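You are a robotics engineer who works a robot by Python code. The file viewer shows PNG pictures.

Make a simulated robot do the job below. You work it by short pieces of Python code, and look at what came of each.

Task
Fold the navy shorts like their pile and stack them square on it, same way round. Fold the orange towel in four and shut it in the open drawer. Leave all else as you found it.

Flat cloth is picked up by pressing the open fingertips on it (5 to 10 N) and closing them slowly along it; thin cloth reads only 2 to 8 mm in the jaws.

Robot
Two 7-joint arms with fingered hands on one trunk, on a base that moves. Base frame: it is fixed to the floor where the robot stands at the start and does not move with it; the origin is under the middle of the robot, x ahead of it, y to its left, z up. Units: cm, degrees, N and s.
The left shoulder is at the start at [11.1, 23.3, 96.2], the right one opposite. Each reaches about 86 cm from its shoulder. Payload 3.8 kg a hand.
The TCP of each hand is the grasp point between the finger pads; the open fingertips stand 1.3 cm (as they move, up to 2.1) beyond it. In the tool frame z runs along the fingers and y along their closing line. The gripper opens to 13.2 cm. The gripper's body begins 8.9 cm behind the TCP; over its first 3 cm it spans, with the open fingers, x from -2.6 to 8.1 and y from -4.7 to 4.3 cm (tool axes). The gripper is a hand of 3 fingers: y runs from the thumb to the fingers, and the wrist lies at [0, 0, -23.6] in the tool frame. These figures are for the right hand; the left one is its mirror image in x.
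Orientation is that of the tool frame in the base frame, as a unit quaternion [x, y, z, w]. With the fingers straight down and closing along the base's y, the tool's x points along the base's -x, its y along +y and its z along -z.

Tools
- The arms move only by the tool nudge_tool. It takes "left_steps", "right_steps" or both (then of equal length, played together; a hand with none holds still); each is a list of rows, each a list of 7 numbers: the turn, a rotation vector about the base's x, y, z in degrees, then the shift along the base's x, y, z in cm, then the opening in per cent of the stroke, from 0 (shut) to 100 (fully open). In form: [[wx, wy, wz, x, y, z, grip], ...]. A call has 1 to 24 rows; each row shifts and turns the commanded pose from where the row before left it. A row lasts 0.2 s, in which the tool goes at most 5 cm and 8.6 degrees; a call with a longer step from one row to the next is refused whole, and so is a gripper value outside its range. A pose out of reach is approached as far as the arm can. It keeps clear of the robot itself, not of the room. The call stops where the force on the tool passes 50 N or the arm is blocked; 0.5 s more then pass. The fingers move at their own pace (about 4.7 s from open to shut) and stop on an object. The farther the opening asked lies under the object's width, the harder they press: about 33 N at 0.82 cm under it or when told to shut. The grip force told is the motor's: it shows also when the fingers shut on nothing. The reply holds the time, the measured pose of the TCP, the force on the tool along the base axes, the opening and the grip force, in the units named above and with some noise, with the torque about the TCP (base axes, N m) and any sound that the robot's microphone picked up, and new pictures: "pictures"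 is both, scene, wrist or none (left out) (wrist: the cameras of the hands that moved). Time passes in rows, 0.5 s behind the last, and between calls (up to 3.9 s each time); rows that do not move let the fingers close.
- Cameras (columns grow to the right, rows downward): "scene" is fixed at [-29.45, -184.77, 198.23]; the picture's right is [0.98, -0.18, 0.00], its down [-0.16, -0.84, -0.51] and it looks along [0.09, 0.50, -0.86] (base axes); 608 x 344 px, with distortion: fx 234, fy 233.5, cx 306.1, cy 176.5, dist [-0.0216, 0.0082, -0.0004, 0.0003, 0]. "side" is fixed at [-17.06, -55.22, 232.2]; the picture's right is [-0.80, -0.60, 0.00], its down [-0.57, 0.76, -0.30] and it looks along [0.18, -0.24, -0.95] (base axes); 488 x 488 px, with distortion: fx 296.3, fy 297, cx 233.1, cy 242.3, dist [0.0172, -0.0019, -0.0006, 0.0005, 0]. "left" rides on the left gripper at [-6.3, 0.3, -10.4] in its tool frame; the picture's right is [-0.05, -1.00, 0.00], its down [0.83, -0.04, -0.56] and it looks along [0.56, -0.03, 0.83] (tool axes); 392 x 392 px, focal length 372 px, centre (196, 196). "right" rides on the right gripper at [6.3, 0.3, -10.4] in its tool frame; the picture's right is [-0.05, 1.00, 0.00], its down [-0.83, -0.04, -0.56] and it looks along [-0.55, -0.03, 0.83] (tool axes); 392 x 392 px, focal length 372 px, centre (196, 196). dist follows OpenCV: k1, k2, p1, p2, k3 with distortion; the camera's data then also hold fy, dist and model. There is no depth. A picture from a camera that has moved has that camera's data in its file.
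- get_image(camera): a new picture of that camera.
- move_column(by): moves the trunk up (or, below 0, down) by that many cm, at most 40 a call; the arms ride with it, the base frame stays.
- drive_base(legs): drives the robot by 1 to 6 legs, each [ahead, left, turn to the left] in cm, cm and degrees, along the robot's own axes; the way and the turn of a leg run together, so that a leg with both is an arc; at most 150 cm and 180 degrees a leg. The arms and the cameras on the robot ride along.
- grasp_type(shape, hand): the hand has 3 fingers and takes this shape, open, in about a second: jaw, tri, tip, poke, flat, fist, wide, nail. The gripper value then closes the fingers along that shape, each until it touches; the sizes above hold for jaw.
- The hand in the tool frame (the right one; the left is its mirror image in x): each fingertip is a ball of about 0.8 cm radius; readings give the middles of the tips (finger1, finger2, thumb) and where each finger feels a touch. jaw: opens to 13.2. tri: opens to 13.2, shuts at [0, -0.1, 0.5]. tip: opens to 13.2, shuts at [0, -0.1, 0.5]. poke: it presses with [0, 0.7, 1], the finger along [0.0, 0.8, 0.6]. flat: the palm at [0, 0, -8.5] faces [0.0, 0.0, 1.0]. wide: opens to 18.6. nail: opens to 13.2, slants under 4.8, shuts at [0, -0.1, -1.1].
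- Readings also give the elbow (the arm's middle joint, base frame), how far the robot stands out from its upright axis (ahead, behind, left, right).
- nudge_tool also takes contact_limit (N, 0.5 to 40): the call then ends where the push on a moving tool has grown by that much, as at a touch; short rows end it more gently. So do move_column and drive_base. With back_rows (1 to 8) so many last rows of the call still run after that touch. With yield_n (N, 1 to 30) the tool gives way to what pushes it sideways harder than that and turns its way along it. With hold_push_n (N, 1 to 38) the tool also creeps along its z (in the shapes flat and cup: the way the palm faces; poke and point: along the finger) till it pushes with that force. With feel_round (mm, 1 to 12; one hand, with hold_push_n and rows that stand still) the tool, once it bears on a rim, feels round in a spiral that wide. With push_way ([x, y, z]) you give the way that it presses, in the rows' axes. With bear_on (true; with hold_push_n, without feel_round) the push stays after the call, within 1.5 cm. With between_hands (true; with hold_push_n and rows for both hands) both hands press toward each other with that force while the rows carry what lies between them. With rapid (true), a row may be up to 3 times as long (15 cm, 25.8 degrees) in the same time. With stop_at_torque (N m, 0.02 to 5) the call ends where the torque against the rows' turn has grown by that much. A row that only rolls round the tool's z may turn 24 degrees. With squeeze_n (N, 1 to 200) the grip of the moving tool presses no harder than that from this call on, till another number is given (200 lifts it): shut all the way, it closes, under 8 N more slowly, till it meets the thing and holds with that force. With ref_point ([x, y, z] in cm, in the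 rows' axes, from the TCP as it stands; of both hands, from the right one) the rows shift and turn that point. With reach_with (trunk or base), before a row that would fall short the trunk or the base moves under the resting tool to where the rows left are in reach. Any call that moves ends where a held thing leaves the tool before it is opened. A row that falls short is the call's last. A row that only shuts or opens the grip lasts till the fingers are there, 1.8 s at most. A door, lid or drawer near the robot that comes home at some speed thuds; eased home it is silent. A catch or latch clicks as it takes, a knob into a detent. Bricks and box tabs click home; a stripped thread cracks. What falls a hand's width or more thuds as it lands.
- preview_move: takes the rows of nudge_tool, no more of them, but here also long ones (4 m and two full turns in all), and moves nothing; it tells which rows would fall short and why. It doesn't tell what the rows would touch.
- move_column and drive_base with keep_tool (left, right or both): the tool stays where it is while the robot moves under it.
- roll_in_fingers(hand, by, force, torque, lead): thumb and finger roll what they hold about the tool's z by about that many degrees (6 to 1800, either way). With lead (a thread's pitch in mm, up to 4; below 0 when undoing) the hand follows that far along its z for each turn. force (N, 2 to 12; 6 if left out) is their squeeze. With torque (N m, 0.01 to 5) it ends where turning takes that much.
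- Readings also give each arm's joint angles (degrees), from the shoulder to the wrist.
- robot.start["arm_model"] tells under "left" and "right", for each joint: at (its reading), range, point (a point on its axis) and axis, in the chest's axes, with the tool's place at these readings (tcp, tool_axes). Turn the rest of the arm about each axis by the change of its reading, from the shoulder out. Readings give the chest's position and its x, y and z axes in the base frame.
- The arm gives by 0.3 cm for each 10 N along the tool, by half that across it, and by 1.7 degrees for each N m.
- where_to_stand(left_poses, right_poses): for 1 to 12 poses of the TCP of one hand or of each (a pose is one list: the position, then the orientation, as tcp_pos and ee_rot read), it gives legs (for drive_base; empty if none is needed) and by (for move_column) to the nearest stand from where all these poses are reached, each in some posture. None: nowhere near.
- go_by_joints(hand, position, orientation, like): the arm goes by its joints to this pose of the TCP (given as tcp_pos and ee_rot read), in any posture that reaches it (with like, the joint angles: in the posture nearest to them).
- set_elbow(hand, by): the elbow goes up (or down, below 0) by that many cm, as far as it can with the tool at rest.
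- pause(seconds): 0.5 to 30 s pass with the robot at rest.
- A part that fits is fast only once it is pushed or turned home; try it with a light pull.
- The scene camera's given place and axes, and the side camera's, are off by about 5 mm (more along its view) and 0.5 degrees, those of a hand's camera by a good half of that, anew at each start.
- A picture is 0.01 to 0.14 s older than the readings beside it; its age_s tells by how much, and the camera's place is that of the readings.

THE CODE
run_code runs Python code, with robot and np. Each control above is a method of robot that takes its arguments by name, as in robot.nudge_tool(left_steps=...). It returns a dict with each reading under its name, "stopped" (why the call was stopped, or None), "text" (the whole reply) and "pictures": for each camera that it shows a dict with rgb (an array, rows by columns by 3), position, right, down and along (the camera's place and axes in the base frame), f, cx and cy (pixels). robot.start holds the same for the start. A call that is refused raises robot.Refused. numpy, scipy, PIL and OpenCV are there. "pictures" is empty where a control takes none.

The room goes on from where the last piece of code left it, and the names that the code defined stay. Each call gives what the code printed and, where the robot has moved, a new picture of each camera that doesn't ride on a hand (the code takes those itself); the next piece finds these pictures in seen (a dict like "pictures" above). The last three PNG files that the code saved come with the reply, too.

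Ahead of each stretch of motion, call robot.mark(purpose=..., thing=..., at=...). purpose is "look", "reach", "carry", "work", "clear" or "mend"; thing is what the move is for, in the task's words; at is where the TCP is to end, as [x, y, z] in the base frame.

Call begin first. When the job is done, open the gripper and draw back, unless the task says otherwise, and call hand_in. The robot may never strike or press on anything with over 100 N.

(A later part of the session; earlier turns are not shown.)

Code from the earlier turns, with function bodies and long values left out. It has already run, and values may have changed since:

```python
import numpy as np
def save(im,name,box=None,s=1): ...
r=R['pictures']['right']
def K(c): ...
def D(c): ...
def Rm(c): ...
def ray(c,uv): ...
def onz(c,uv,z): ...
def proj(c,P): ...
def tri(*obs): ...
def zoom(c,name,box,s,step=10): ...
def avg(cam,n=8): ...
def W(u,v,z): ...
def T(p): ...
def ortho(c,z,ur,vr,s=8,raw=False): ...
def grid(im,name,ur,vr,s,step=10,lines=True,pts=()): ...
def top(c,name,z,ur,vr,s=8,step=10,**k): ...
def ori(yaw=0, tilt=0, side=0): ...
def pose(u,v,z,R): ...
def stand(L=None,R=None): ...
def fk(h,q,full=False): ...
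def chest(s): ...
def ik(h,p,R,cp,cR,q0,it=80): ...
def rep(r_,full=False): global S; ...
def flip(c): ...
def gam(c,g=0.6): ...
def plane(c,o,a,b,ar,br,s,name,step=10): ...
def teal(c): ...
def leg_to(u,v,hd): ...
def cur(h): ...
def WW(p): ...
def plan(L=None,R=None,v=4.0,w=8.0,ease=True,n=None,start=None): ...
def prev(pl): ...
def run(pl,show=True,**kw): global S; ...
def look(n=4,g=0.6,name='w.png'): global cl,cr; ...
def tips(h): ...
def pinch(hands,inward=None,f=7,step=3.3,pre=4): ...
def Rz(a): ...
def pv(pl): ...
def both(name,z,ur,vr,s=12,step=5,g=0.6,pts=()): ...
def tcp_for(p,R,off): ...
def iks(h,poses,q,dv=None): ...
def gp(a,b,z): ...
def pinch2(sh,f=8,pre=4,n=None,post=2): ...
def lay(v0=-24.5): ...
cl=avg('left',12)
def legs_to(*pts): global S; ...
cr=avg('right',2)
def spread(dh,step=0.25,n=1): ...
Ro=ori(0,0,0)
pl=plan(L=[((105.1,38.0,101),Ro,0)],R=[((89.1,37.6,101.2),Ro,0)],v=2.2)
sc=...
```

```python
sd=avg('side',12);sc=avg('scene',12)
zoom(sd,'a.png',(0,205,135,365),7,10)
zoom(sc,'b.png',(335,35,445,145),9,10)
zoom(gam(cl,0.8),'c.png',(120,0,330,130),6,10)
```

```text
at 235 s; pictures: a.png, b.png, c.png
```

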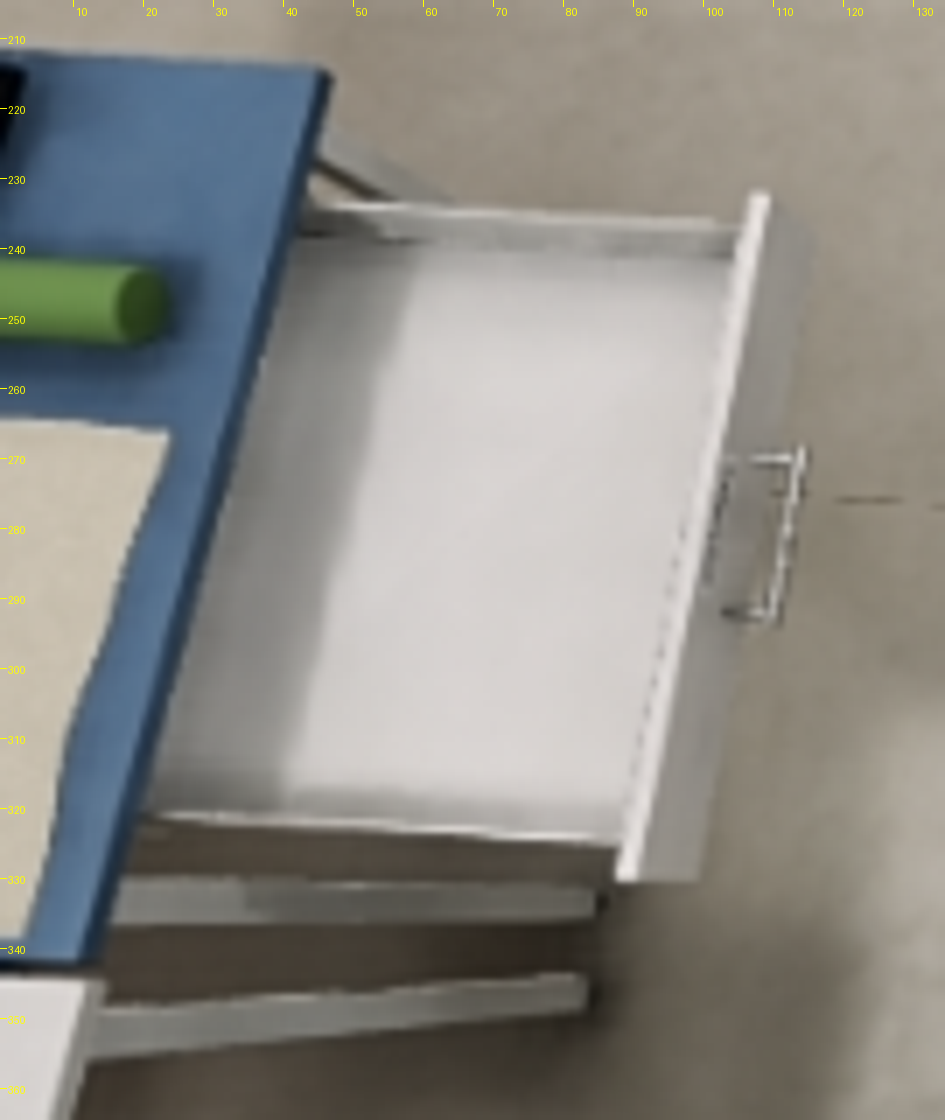

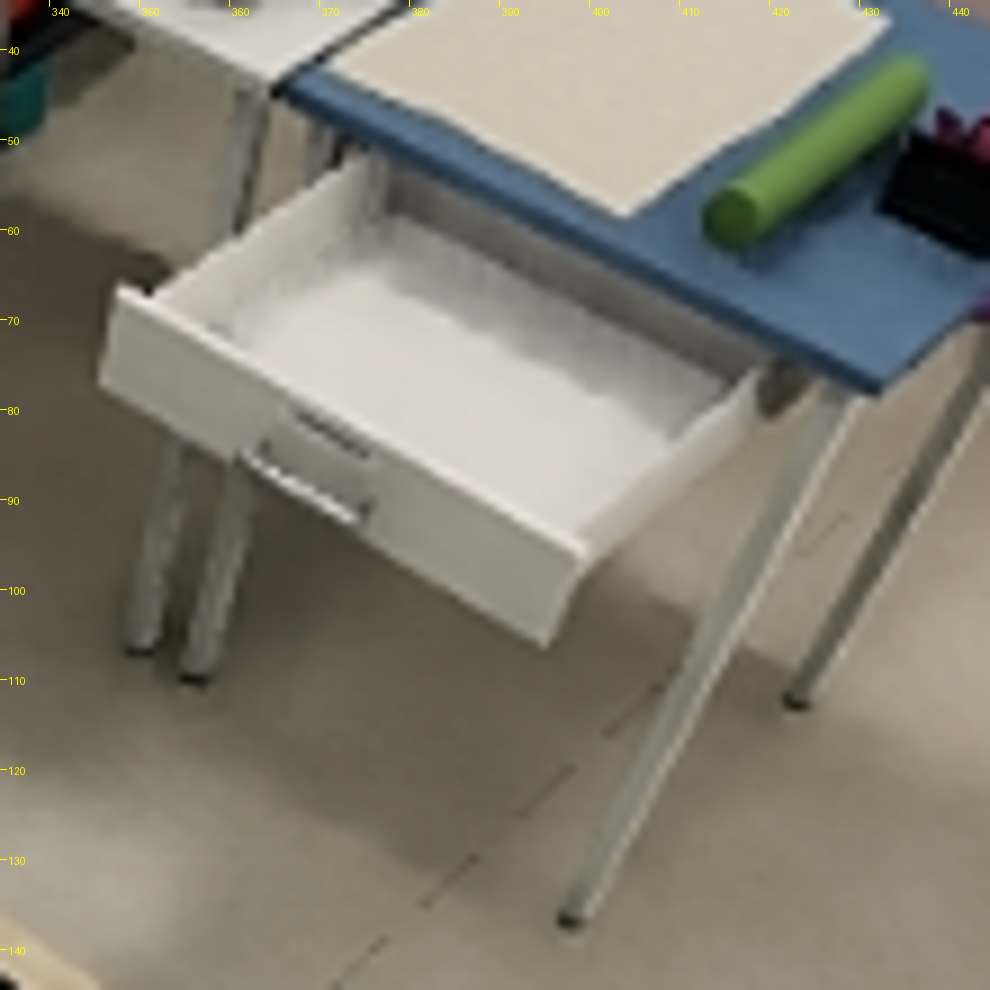

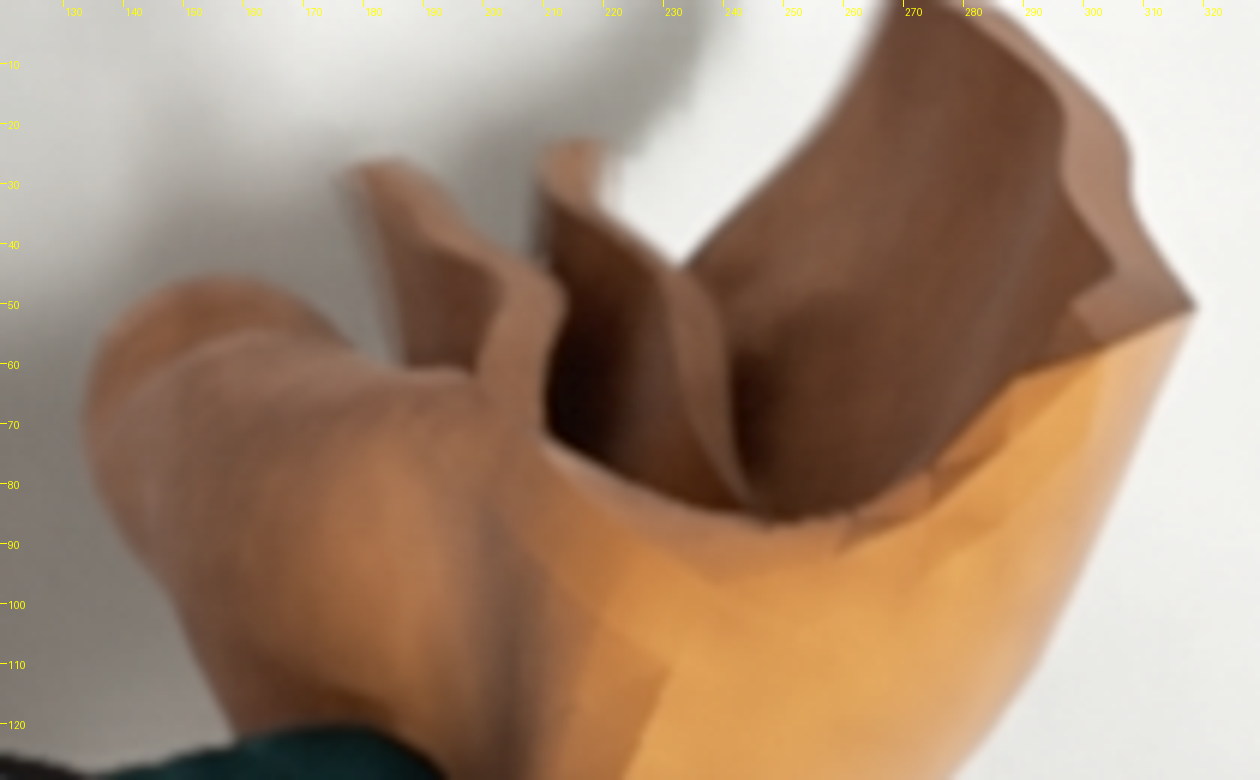

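```python
prs={'top+v':((90.5,330.5),(347.4,66.9)),'top-v':((109.5,232.4),(398.9,96.7)),'bot+v':((99.2,330.4),(345.5,77.2)),'bot-v':((116.1,238.2),(395.1,106.5)),'h+v':((109.8,294.2),(361.2,85.1)),'h-v':((114.2,268.4),(374.7,92.8)),'desk-v':((45.2,214.2),(432.3,77.1)),'desk+v':((10.6,341.9),(365.4,44.3)),'leg':((85.5,333),(355.8,109.8))}
for k,(a,b) in prs.items():
    p,res=tri((sd,a),(sc,b));print(k,T(p).round(1),res, 'side@80',T(onz(sd,a,80)).round(1))
print(T(sd['position']),T(sc['position']))
for z in (66,68,70,72,74,76):
    print(z,[T(onz(sd,a,z)).round(1).tolist() for a in ((105.9,236.2),(104.5,241.4),(88,324),(22,321))])
save(r['pictures']['right'] if 'pictures' in r else r,'c.png',None,2) if True else None
```

```text
top+v [ 24.9 -33.9  77.6] [1.53 1.53] side@80 [ 25.1 -34.8  80. ]
top-v [ 24.6 -85.3  77.8] [1.49 1.49] side@80 [ 24.8 -85.7  80. ]
bot+v [ 24.7 -33.9  67.8] [1.68 1.68] side@80 [ 20.8 -35.1  80. ]
bot-v [ 24.8 -85.3  67.8] [1.35 1.35] side@80 [ 20.7 -82.7  80. ]
h+v [ 21.1 -52.8  71.9] [1.31 1.31] side@80 [ 18.8 -52.8  80. ]
h-v [ 20.9 -66.7  72.4] [1.37 1.37] side@80 [ 18.9 -66.2  80. ]
desk-v [ 59.1 -92.4  81.4] [1.74 1.74] side@80 [ 61.8 -94.4  80. ]
desk+v [ 59.4 -26.3  80.7] [2.49 2.49] side@80 [ 62.3 -27.8  80. ]
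leg [ 61.7 -30.8   3.7] [2.11 2.11] side@80 [ 27.3 -33.6  80. ]
[-44.89523893 -36.39655919 232.2       ] [-127.2592335  -137.15809451  198.23      ]
66 [[32.9, -87.8, 66.0], [33.2, -84.6, 66.0], [33.5, -38.0, 66.0], [69.1, -37.8, 66.0]]
68 [[32.0, -87.2, 68.0], [32.2, -84.0, 68.0], [32.6, -37.9, 68.0], [67.7, -37.8, 68.0]]
70 [[31.0, -86.6, 70.0], [31.3, -83.4, 70.0], [31.6, -37.9, 70.0], [66.3, -37.7, 70.0]]
72 [[30.1, -86.0, 72.0], [30.3, -82.9, 72.0], [30.7, -37.9, 72.0], [65.0, -37.7, 72.0]]
74 [[29.2, -85.3, 74.0], [29.4, -82.3, 74.0], [29.7, -37.9, 74.0], [63.6, -37.7, 74.0]]
76 [[28.2, -84.7, 76.0], [28.5, -81.7, 76.0], [28.8, -37.9, 76.0], [62.2, -37.7, 76.0]]
Traceback (most recent call last):
  File "code86", line 7, in <module>
    save(r['pictures']['right'] if 'pictures' in r else r,'c.png',None,2) if True else None
    ~~~~^^^^^^^^^^^^^^^^^^^^^^^^^^^^^^^^^^^^^^^^^^^^^^^^^^^^^^^^^^^^^^^^^
  File "code1", line 10, in save
    I=Image.fromarray(np.asarray(im).astype(np.uint8))
                      ~~~~~~~~~~~~~~~~~~~~~^^^^^^^^^^
TypeError: int() argument must be a string, a bytes-like object or a real number, not 'dict'
at 235 s; pictures: none, as the robot has not moved
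```

```python
pL,_=cur('left');pR,_=cur('right');m0=(pL+pR)/2;d0=(pL-pR)/2;print(m0,d0,np.linalg.norm(d0)*2)
m1=np.array([85.5,28.5,103])
def rotz(a,v): 
    a=np.radians(a);return np.array([v[0]*np.cos(a)-v[1]*np.sin(a),v[0]*np.sin(a)+v[1]*np.cos(a),v[2]])
a0=np.degrees(np.arctan2(d0[1],d0[0]));A=90-a0
L=[];R=[]
for s in np.linspace(0,1,7)[1:]:
    m=m0+(m1-m0)*s;d=rotz(A*s,d0*np.array([1,1,0]))
    L.append((m+d,ori(A*s,10*s),0));R.append((m-d,ori(A*s,10*s),0))
pl=plan(L=L,R=R,w=7)
print(L[-1][0],R[-1][0])
if pv(pl):
    robot.mark(purpose='carry',thing='orange towel',at=WW(R[-1][0]).tolist())
    run(pl)
    look(3)
```

```text
[ 97.10086787  37.80240679 101.125     ] [ 8.02965371  0.18428605 -0.125     ] 16.06548162987963
[ 85.5         36.53176817 103.        ] [ 85.5         20.46823183 103.        ]
15 every row is in reach
l [ 85.5  36.6 102.9] z [ 0.17 -0.   -0.99] y [-0.98  0.03 -0.17] F [-0.3 -0.4 -0.6] gap 0.85 33.1 q [149, 63, -107, 129, -68, 66, 85] el [ 75.  64. 136.]
r [ 85.6  20.5 102.9] z [ 0.18  0.01 -0.98] y [-0.98  0.02 -0.18] F [-0.3 -0.1 -0.4] gap 0.55 33.0 q [146, 58, -101, 126, -69, 68, 92] el [ 78.  -8. 136.]
t 238.6 base [48.4 26.8] 0.2 chest [ 50.3  26.8 113.5] bow 19 travel [-43.1, 5.0] out [42.0, 28.0, 44.0, 42.0]
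["left joints allow a turn about the tool's z of: [260.0, -100.0]", "right joints allow a turn about the tool's z of: [90.0, -270.0]", 'stops so far: 1']
at 240 s; pictures: scene, side, w.png
```

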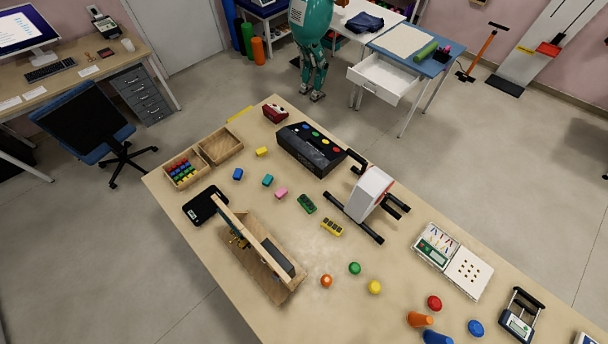

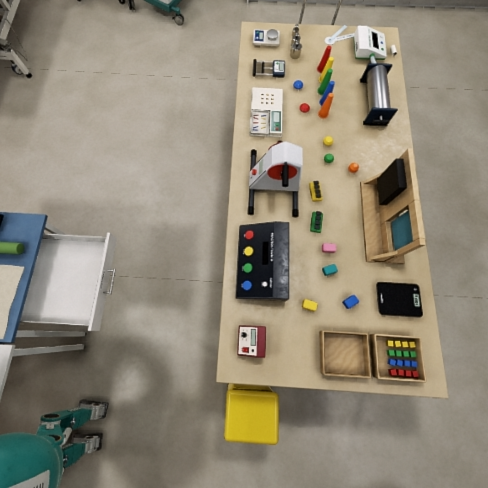

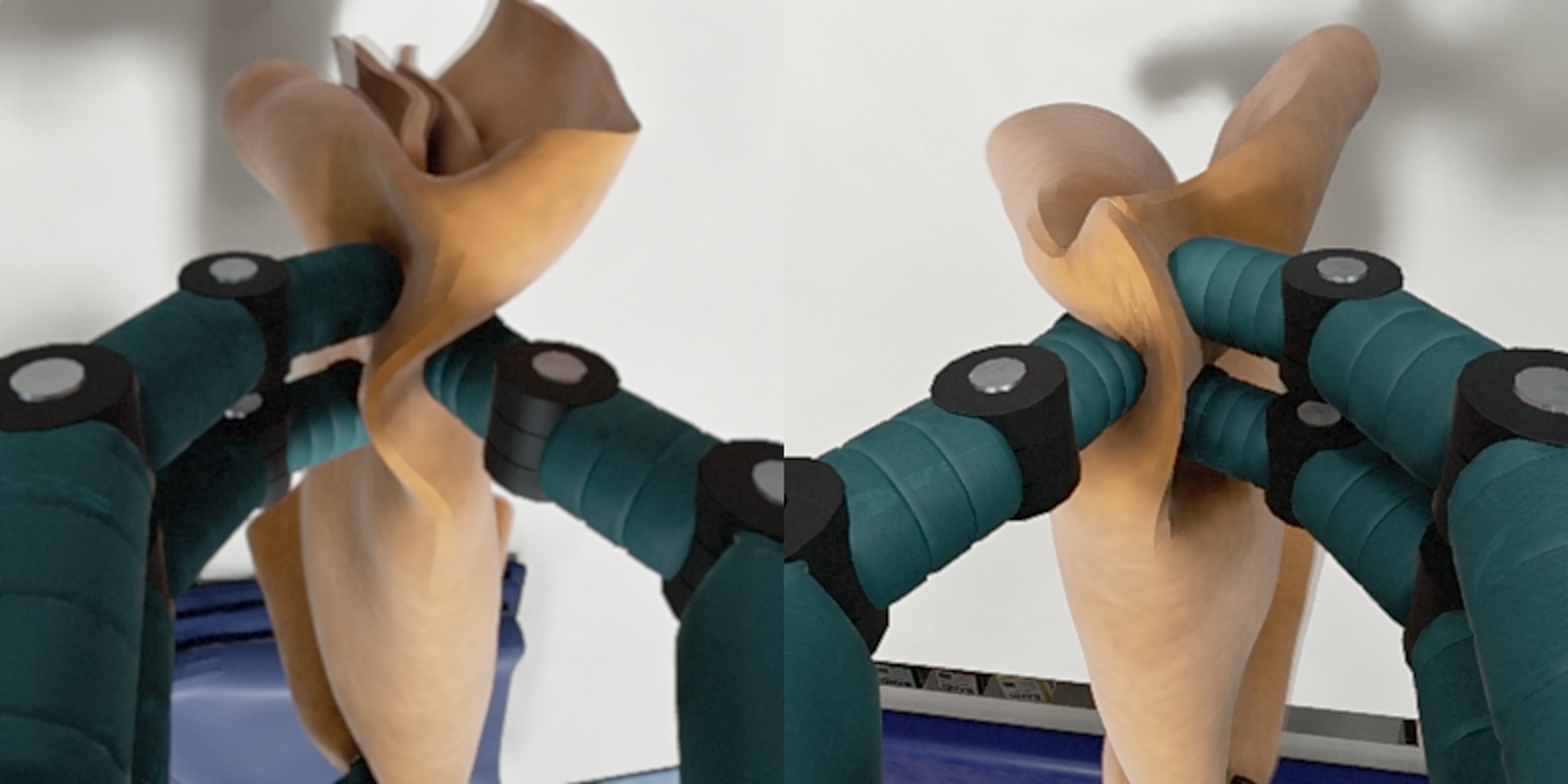

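```python
lg=legs_to((-1,-4,0),(-1,-62.4,0));print(np.round(lg,1))
robot.mark(purpose='carry',thing='orange towel',at=W(36,-68.8,103).tolist())
r1=robot.drive_base(legs=lg);rep(r1)
look(3)
```

```text
[[-49.5 -30.7  -0.2]
 [  0.  -58.4   0. ]]
l [ 35.8 -52.9 103. ] z [ 0.17  0.   -0.99] y [-0.98  0.04 -0.17] F [-0.3 -0.9 -0.6] gap 0.85 33.1 q [150, 62, -107, 129, -68, 66, 85] el [ 26. -25. 136.]
r [ 35.6 -68.9 103. ] z [ 0.18  0.01 -0.98] y [-0.98  0.04 -0.18] F [-0.1 -0.  -0.4] gap 0.57 33.0 q [146, 58, -101, 126, -69, 68, 92] el [ 27. -97. 136.]
t 248.2 base [ -1.5 -62.4] -0.4 chest [  0.5 -62.1 113.6] bow 19 travel [-43.2, 5.0] out [42.0, 28.0, 44.0, 42.0]
['stops so far: 1']
at 249 s; pictures: scene, side, w.png
```

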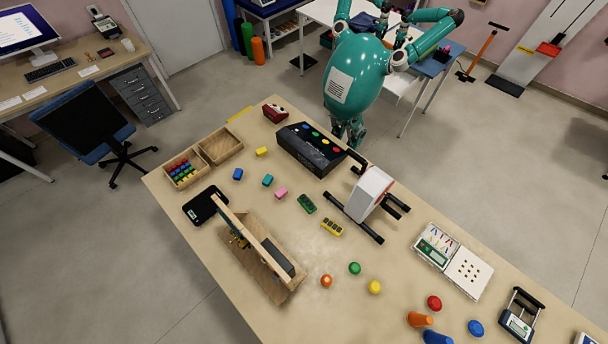

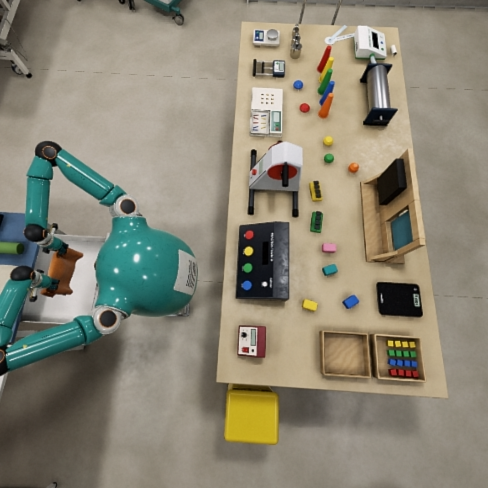

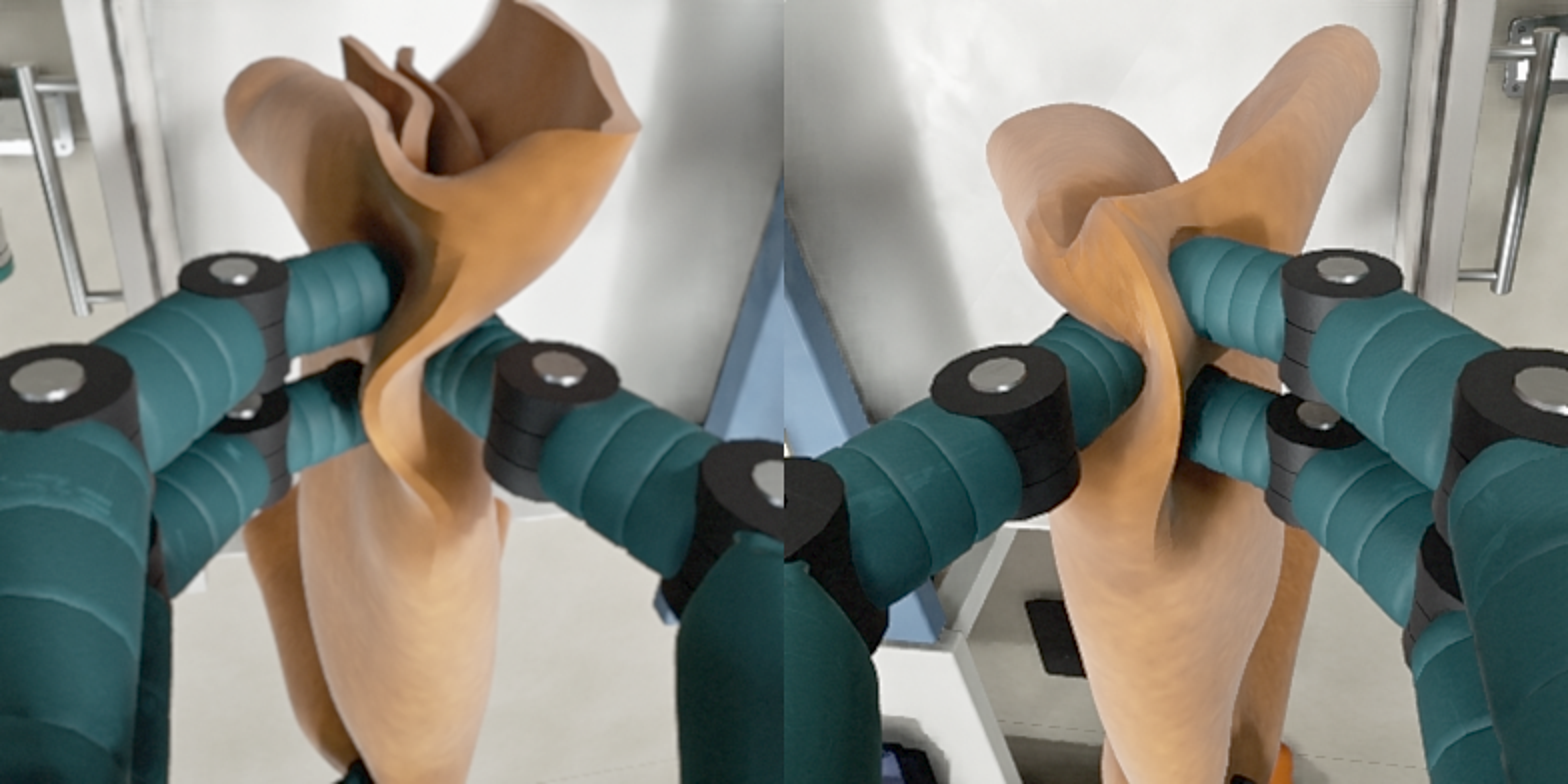

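```python
look(6)
sd=avg('side',10)
zoom(sd,'a.png',(0,220,120,340),8,10)
for k,a,b in (('h+v',(11.5,33.5),(358,145.5)),('h-v',(41.5,156.5),(383,15))):
    p,res=tri((cl,a),(cr,b));print(k,T(p).round(1),res)
for z in (68,76.7,80):
    print(z,'L panel outer',[T(onz(cl,a,z)).round(1).tolist() for a in ((52,0),(80,140))],'L floor/wall line',[T(onz(cl,a,z)).round(1).tolist() for a in ((71,0),(92,128))],'desk edge L',[T(onz(cl,a,z)).round(1).tolist() for a in ((391,105),(362,212))],'R',[T(onz(cr,a,z)).round(1).tolist() for a in ((0,125),(42,210))])
both('',76.7,(15,70),(-92,-30),12,5)
```

```text
h+v [ 22.9 -53.9  70.8] [0.13 0.13]
h-v [ 22.6 -68.   70.3] [0.05 0.05]
68 L panel outer [[26.7, -51.3, 68.0], [27.0, -67.1, 68.0]] L floor/wall line [[28.6, -51.3, 68.0], [28.7, -65.6, 68.0]] desk edge L [[69.9, -64.7, 68.0], [70.7, -83.5, 68.0]] R [[72.4, -55.8, 68.0], [71.0, -40.3, 68.0]]
76.7 L panel outer [[28.1, -50.4, 76.7], [28.3, -63.2, 76.7]] L floor/wall line [[29.6, -50.4, 76.7], [29.7, -61.9, 76.7]] desk edge L [[63.0, -61.2, 76.7], [63.7, -76.4, 76.7]] R [[64.9, -59.6, 76.7], [63.7, -47.0, 76.7]]
80 L panel outer [[28.6, -50.0, 80.0], [28.9, -61.7, 80.0]] L floor/wall line [[30.0, -50.0, 80.0], [30.1, -60.5, 80.0]] desk edge L [[60.3, -59.9, 80.0], [61.0, -73.7, 80.0]] R [[62.0, -61.0, 80.0], [61.0, -49.6, 80.0]]
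at 249 s; pictures: a.png, ol.png, or.png
```

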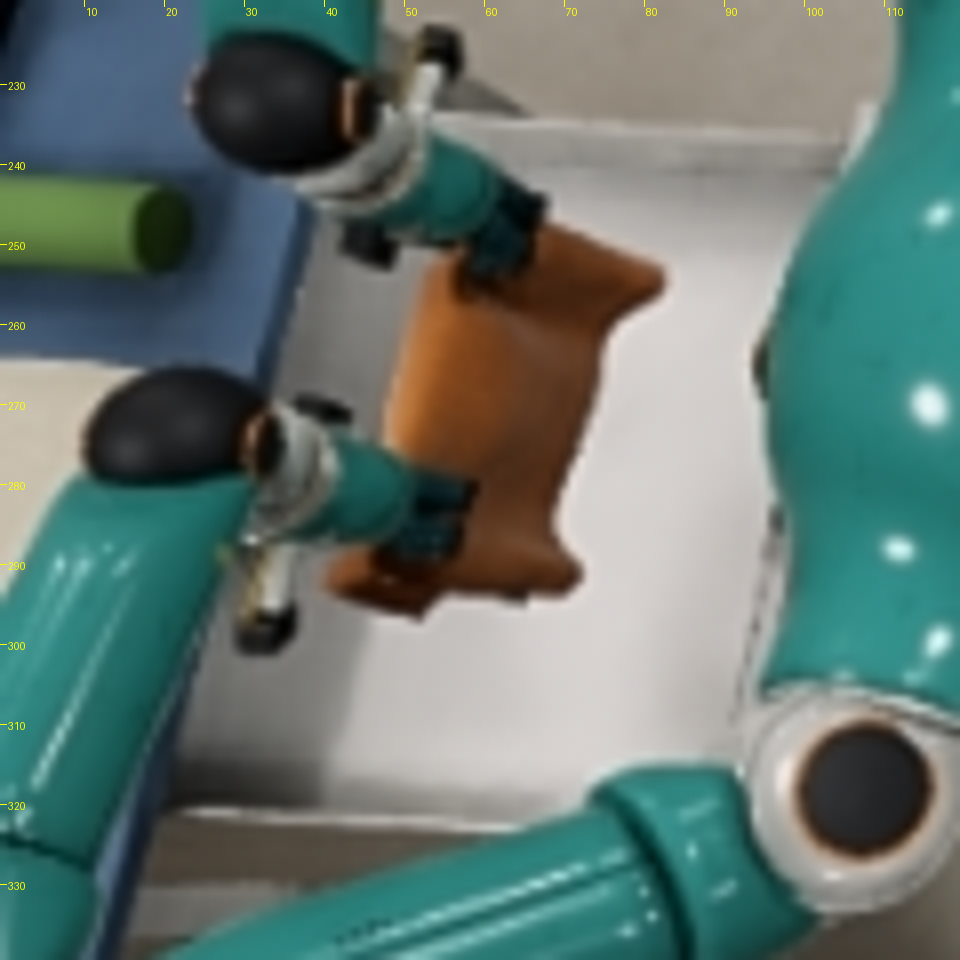

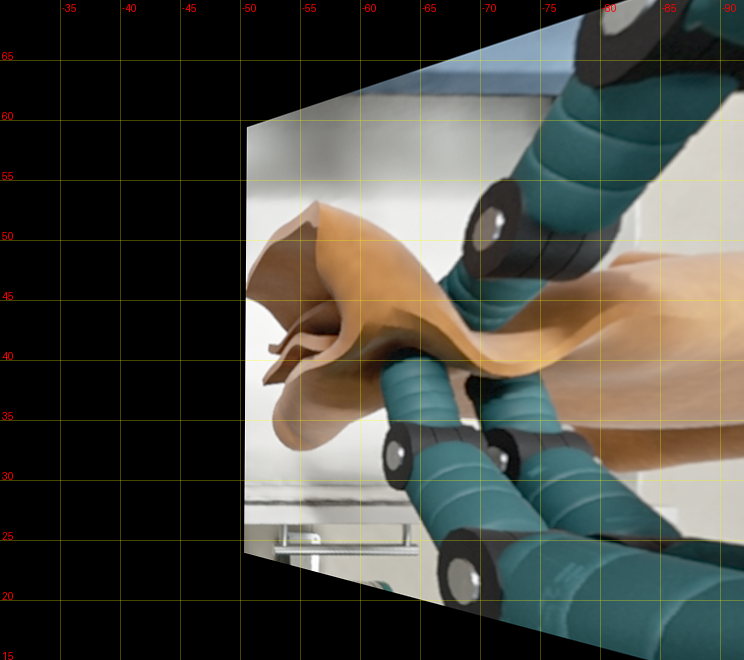

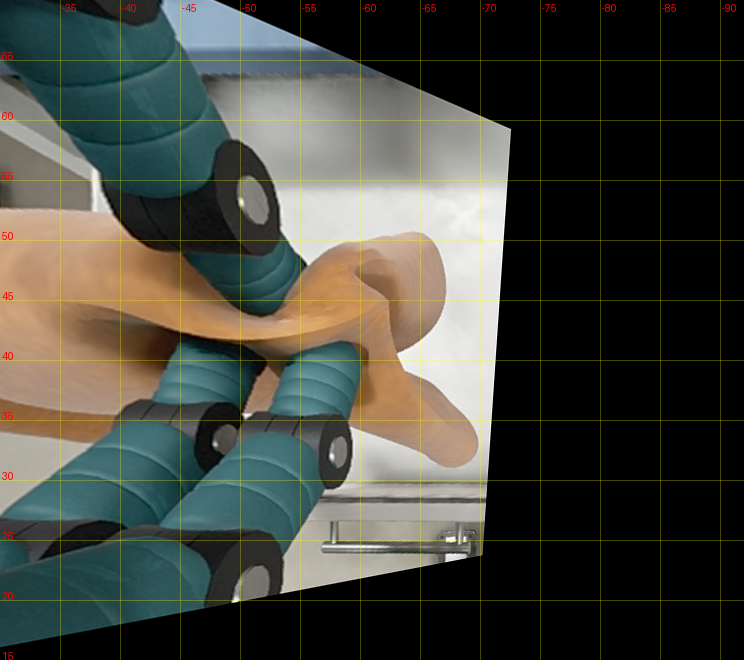

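```python
clA,crA,sdA=cl,cr,sd
print('corner',[ (T(p).round(1),res) for p,res in [tri((sd,(82,254.3)),(cr,(283,14))),tri((sd,(71.5,291)),(cl,(118,38))),tri((sd,(40.5,292)),(cl,(319,63)))]])
vm=-60.6;hs=8.03
def pair(keys,**k):
    return plan(L=[((u,vm+hs,z),ori(90,t),g) for u,z,t,g in keys],R=[((u,vm-hs,z),ori(90,t),g) for u,z,t,g in keys],**k)
pv(pair([(36,90,0,0),(35.5,84,-10,0),(41.5,80,-15,0),(51,69.8,-15,0)]))
pl=pair([(36.3,91,0,0),(35.8,84.5,-10,0)],v=3)
if pv(pl):
    robot.mark(purpose='carry',thing='orange towel',at=W(51,vm-hs,69.8).tolist())
    run(pl)
    look(6)
```

```text
corner [(array([ 32.8, -71.1,  87.8]), array([0.22, 0.22])), (array([ 33.5, -51.8,  88.8]), array([0.64, 0.64])), (array([ 40.8, -50. , 100.3]), array([0.03, 0.03]))]
12 every row is in reach
8 every row is in reach
l [ 35.8 -52.5  84.4] z [-0.17 -0.   -0.98] y [-0.98 -0.    0.17] F [ 0.1 -0.4 -0.1] gap 0.87 33.1 q [124, 51, -115, 116, -71, 56, 77] el [ 34. -29. 125.]
r [ 35.7 -68.6  84.4] z [-0.18  0.   -0.98] y [-0.98 -0.    0.18] F [0.3 0.4 0.1] gap 0.6 33.2 q [120, 45, -108, 112, -71, 60, 79] el [ 35. -94. 123.]
t 250.8 base [ -1.5 -62.4] -0.4 chest [  0.5 -62.1 113.5] bow 19 travel [-43.2, 5.0] out [46.0, 28.0, 41.0, 38.0]
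["left joints allow a turn about the tool's z of: [250.0, -120.0]", "right joints allow a turn about the tool's z of: [130.0, -250.0]", 'stops so far: 1']
at 251 s; pictures: scene, side, w.png
```

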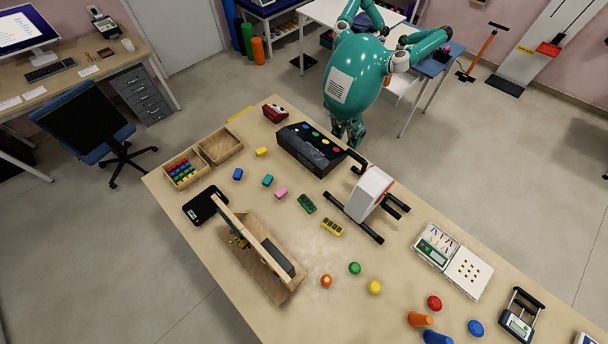

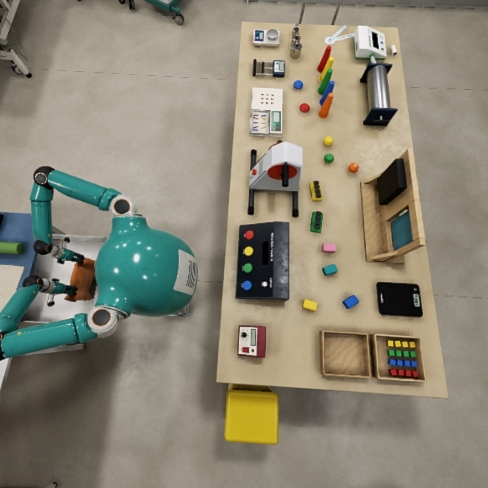

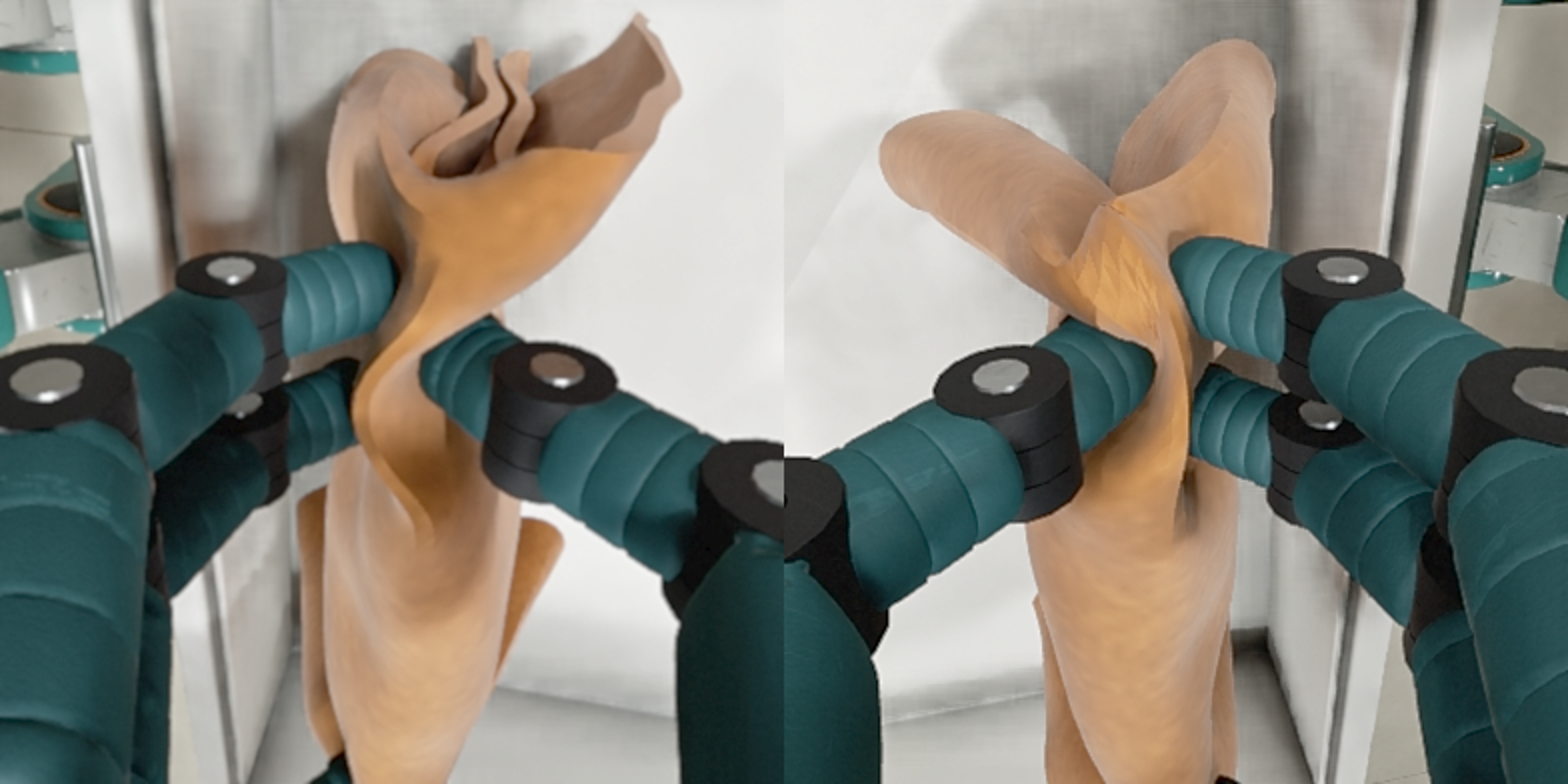

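```python
zoom(gam(cl,1.3),'a.png',(70,240,350,392),4,10)
zoom(gam(cr,1.3),'b.png',(30,240,310,392),4,10)
for z in (65,66,67,68,69,70):
    print(z,'Lcorner',T(onz(cl,(149,327),z)).round(1),'Lline',T(onz(cl,(290,351),z)).round(1),'Rcorner',T(onz(cr,(242,322),z)).round(1),'Rline',T(onz(cr,(90,354),z)).round(1),'front L',T(onz(cl,(136,60),z)).round(1),'front R',T(onz(cr,(243,150),z)).round(1),'side',T(onz(sdA,(80,240.3),z)).round(1))
```

```text
65 Lcorner [ 27.9 -87.8  65. ] Lline [ 46.1 -87.4  65. ] Rcorner [ 27.8 -34.3  65. ] Rline [ 47.4 -33.5  65. ] front L [ 27.5 -54.   65. ] front R [ 28.2 -59.2  65. ] side [ 48.1 -84.8  65. ]
66 Lcorner [ 28.2 -86.4  66. ] Lline [ 45.8 -86.   66. ] Rcorner [ 28.1 -35.6  66. ] Rline [ 47.  -34.9  66. ] front L [ 27.8 -53.7  66. ] front R [ 28.5 -59.7  66. ] side [ 47.5 -84.5  66. ]
67 Lcorner [ 28.6 -85.   67. ] Lline [ 45.5 -84.6  67. ] Rcorner [ 28.4 -37.   67. ] Rline [ 46.7 -36.3  67. ] front L [ 28.2 -53.5  67. ] front R [ 28.8 -60.2  67. ] side [ 47.  -84.2  67. ]
68 Lcorner [ 28.9 -83.6  68. ] Lline [ 45.2 -83.2  68. ] Rcorner [ 28.7 -38.4  68. ] Rline [ 46.3 -37.7  68. ] front L [ 28.5 -53.2  68. ] front R [ 29.1 -60.8  68. ] side [ 46.4 -83.9  68. ]
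69 Lcorner [ 29.2 -82.2  69. ] Lline [ 44.9 -81.8  69. ] Rcorner [ 29.1 -39.7  69. ] Rline [ 46.  -39.1  69. ] front L [ 28.8 -53.   69. ] front R [ 29.4 -61.3  69. ] side [ 45.9 -83.6  69. ]
70 Lcorner [ 29.5 -80.8  70. ] Lline [ 44.6 -80.4  70. ] Rcorner [ 29.4 -41.1  70. ] Rline [ 45.7 -40.5  70. ] front L [ 29.2 -52.7  70. ] front R [ 29.7 -61.8  70. ] side [ 45.3 -83.4  70. ]
at 251 s; pictures: a.png, b.png
```

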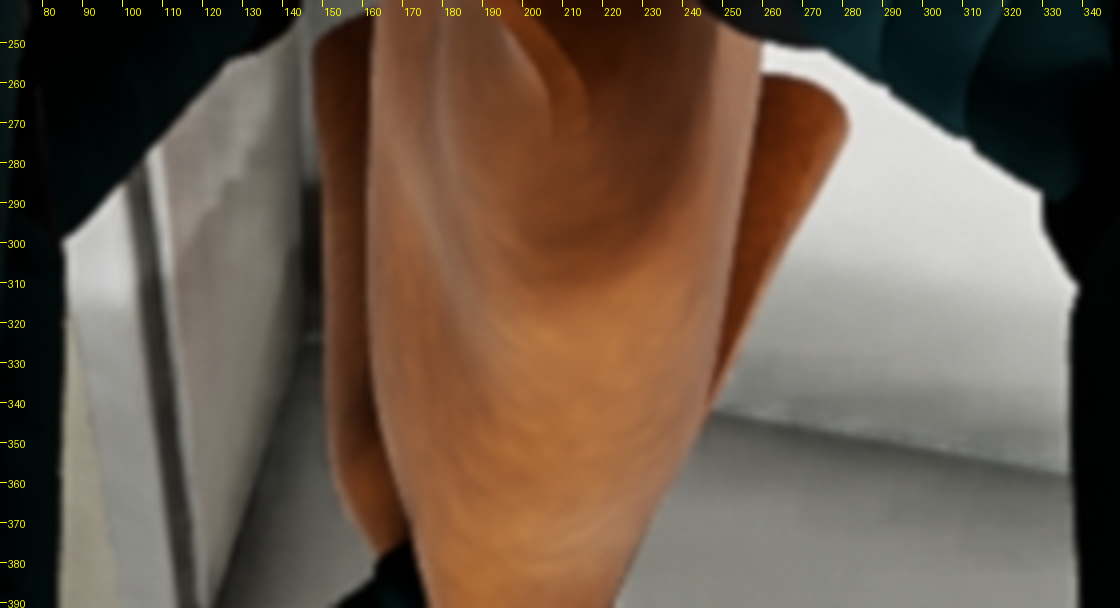

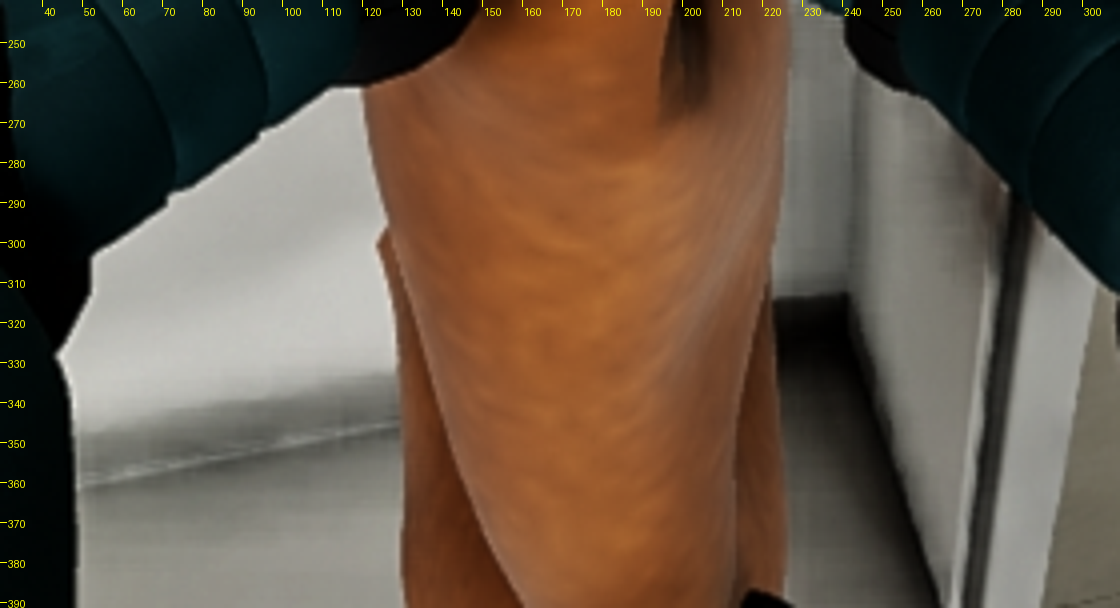

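```python
def pair2(keys,dzl=-0.4,**k):
    return plan(L=[((u,vm+hs,z+dzl),ori(90,t),g) for u,z,t,g in keys],R=[((u,vm-hs,z),ori(90,t),g) for u,z,t,g in keys],**k)
pl=pair2([(37.3,82.3,-12,0),(43.3,81.3,-12,0),(45.5,79.8,-12,0)],v=2.0)
if pv(pl):
    run(pl)
    look(4)
    sd=avg('side',6);zoom(sd,'a.png',(0,220,120,340),8,10)
```

```text
8 every row is in reach
l [ 45.6 -52.6  79.4] z [-0.21  0.01 -0.98] y [-0.98  0.01  0.21] F [-0.1 -0.2  0. ] gap 0.87 32.5 q [112, 42, -111, 87, -65, 63, 57] el [ 37. -32. 119.]
r [ 45.6 -68.6  79.8] z [-0.2  -0.   -0.98] y [-0.98 -0.    0.2 ] F [0.3 0.5 0.1] gap 0.6 32.8 q [111, 37, -107, 84, -66, 65, 59] el [ 37. -91. 117.]
t 253.0 base [ -1.5 -62.4] -0.4 chest [  0.4 -62.1 113.6] bow 19 travel [-43.2, 5.0] out [58.0, 28.0, 39.0, 36.0]
["left joints allow a turn about the tool's z of: [230.0, -140.0]", "right joints allow a turn about the tool's z of: [140.0, -230.0]", 'stops so far: 1']
at 253 s; pictures: scene, side, w.png, a.png
```

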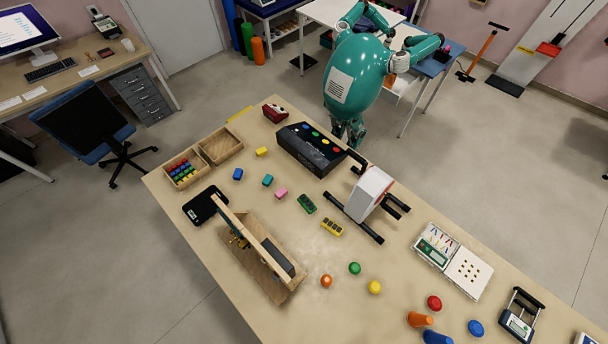

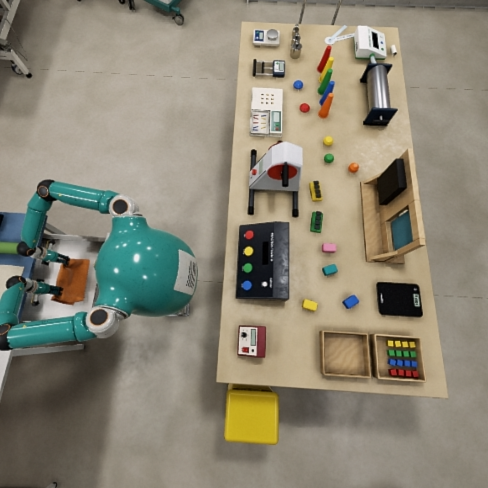

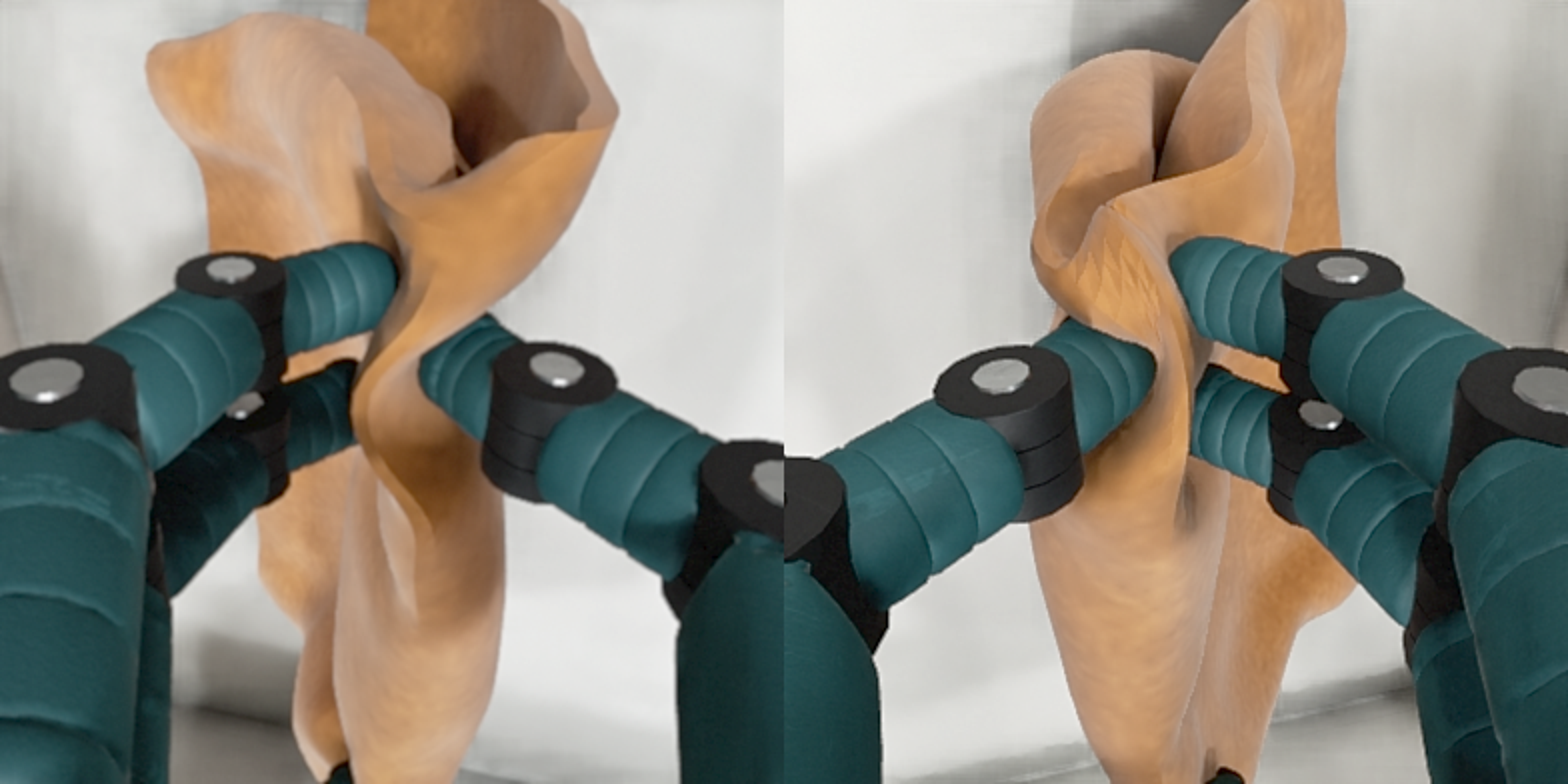

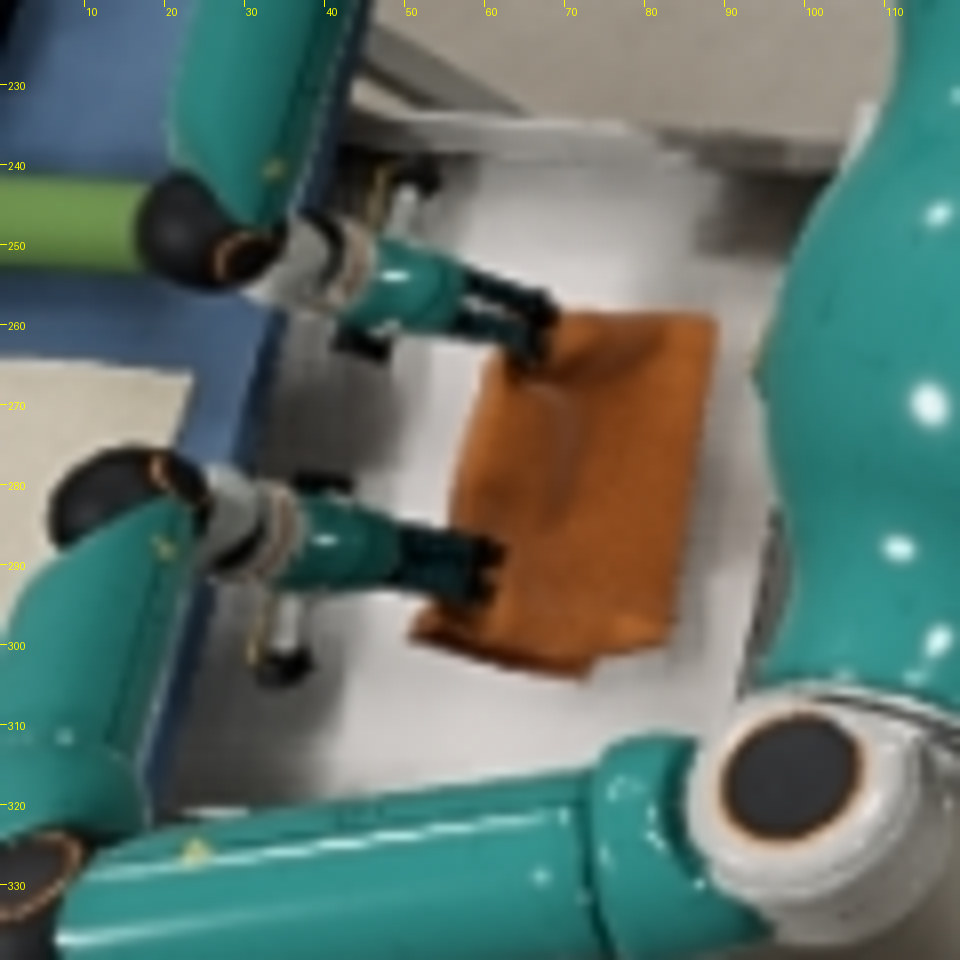

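```python
print('top ends',T(onz(sd,(88.5,258.5),69)).round(1),T(onz(sd,(83,299),69)).round(1),'bottom corner',T(onz(sd,(72.5,303.5),68)).round(1))
print('L cam: top corner',T(onz(cl,(73,28),69.5)).round(1),'bottom layer end',T(onz(cl,(183,5),68)).round(1),T(onz(cl,(220,5),68)).round(1))
print('R cam: top end',T(onz(cr,(279,30),69)).round(1),T(onz(cr,(276,110),69)).round(1),'lower bend',T(onz(cr,(140,35),68.5)).round(1))
both('',68.5,(28,60),(-80,-42),18,2)
```

```text
top ends [ 38.9 -73.2  69. ] [ 37.4 -50.7  69. ] bottom corner [ 43.1 -48.1  68. ]
L cam: top corner [ 36.4 -50.2  69.5] bottom layer end [ 42.2 -48.8  68. ] [ 44.2 -48.7  68. ]
R cam: top end [ 38.4 -70.9  69. ] [ 38.2 -66.2  69. ] lower bend [ 46.1 -71.2  68.5]
at 253 s; pictures: ol.png, or.png
```

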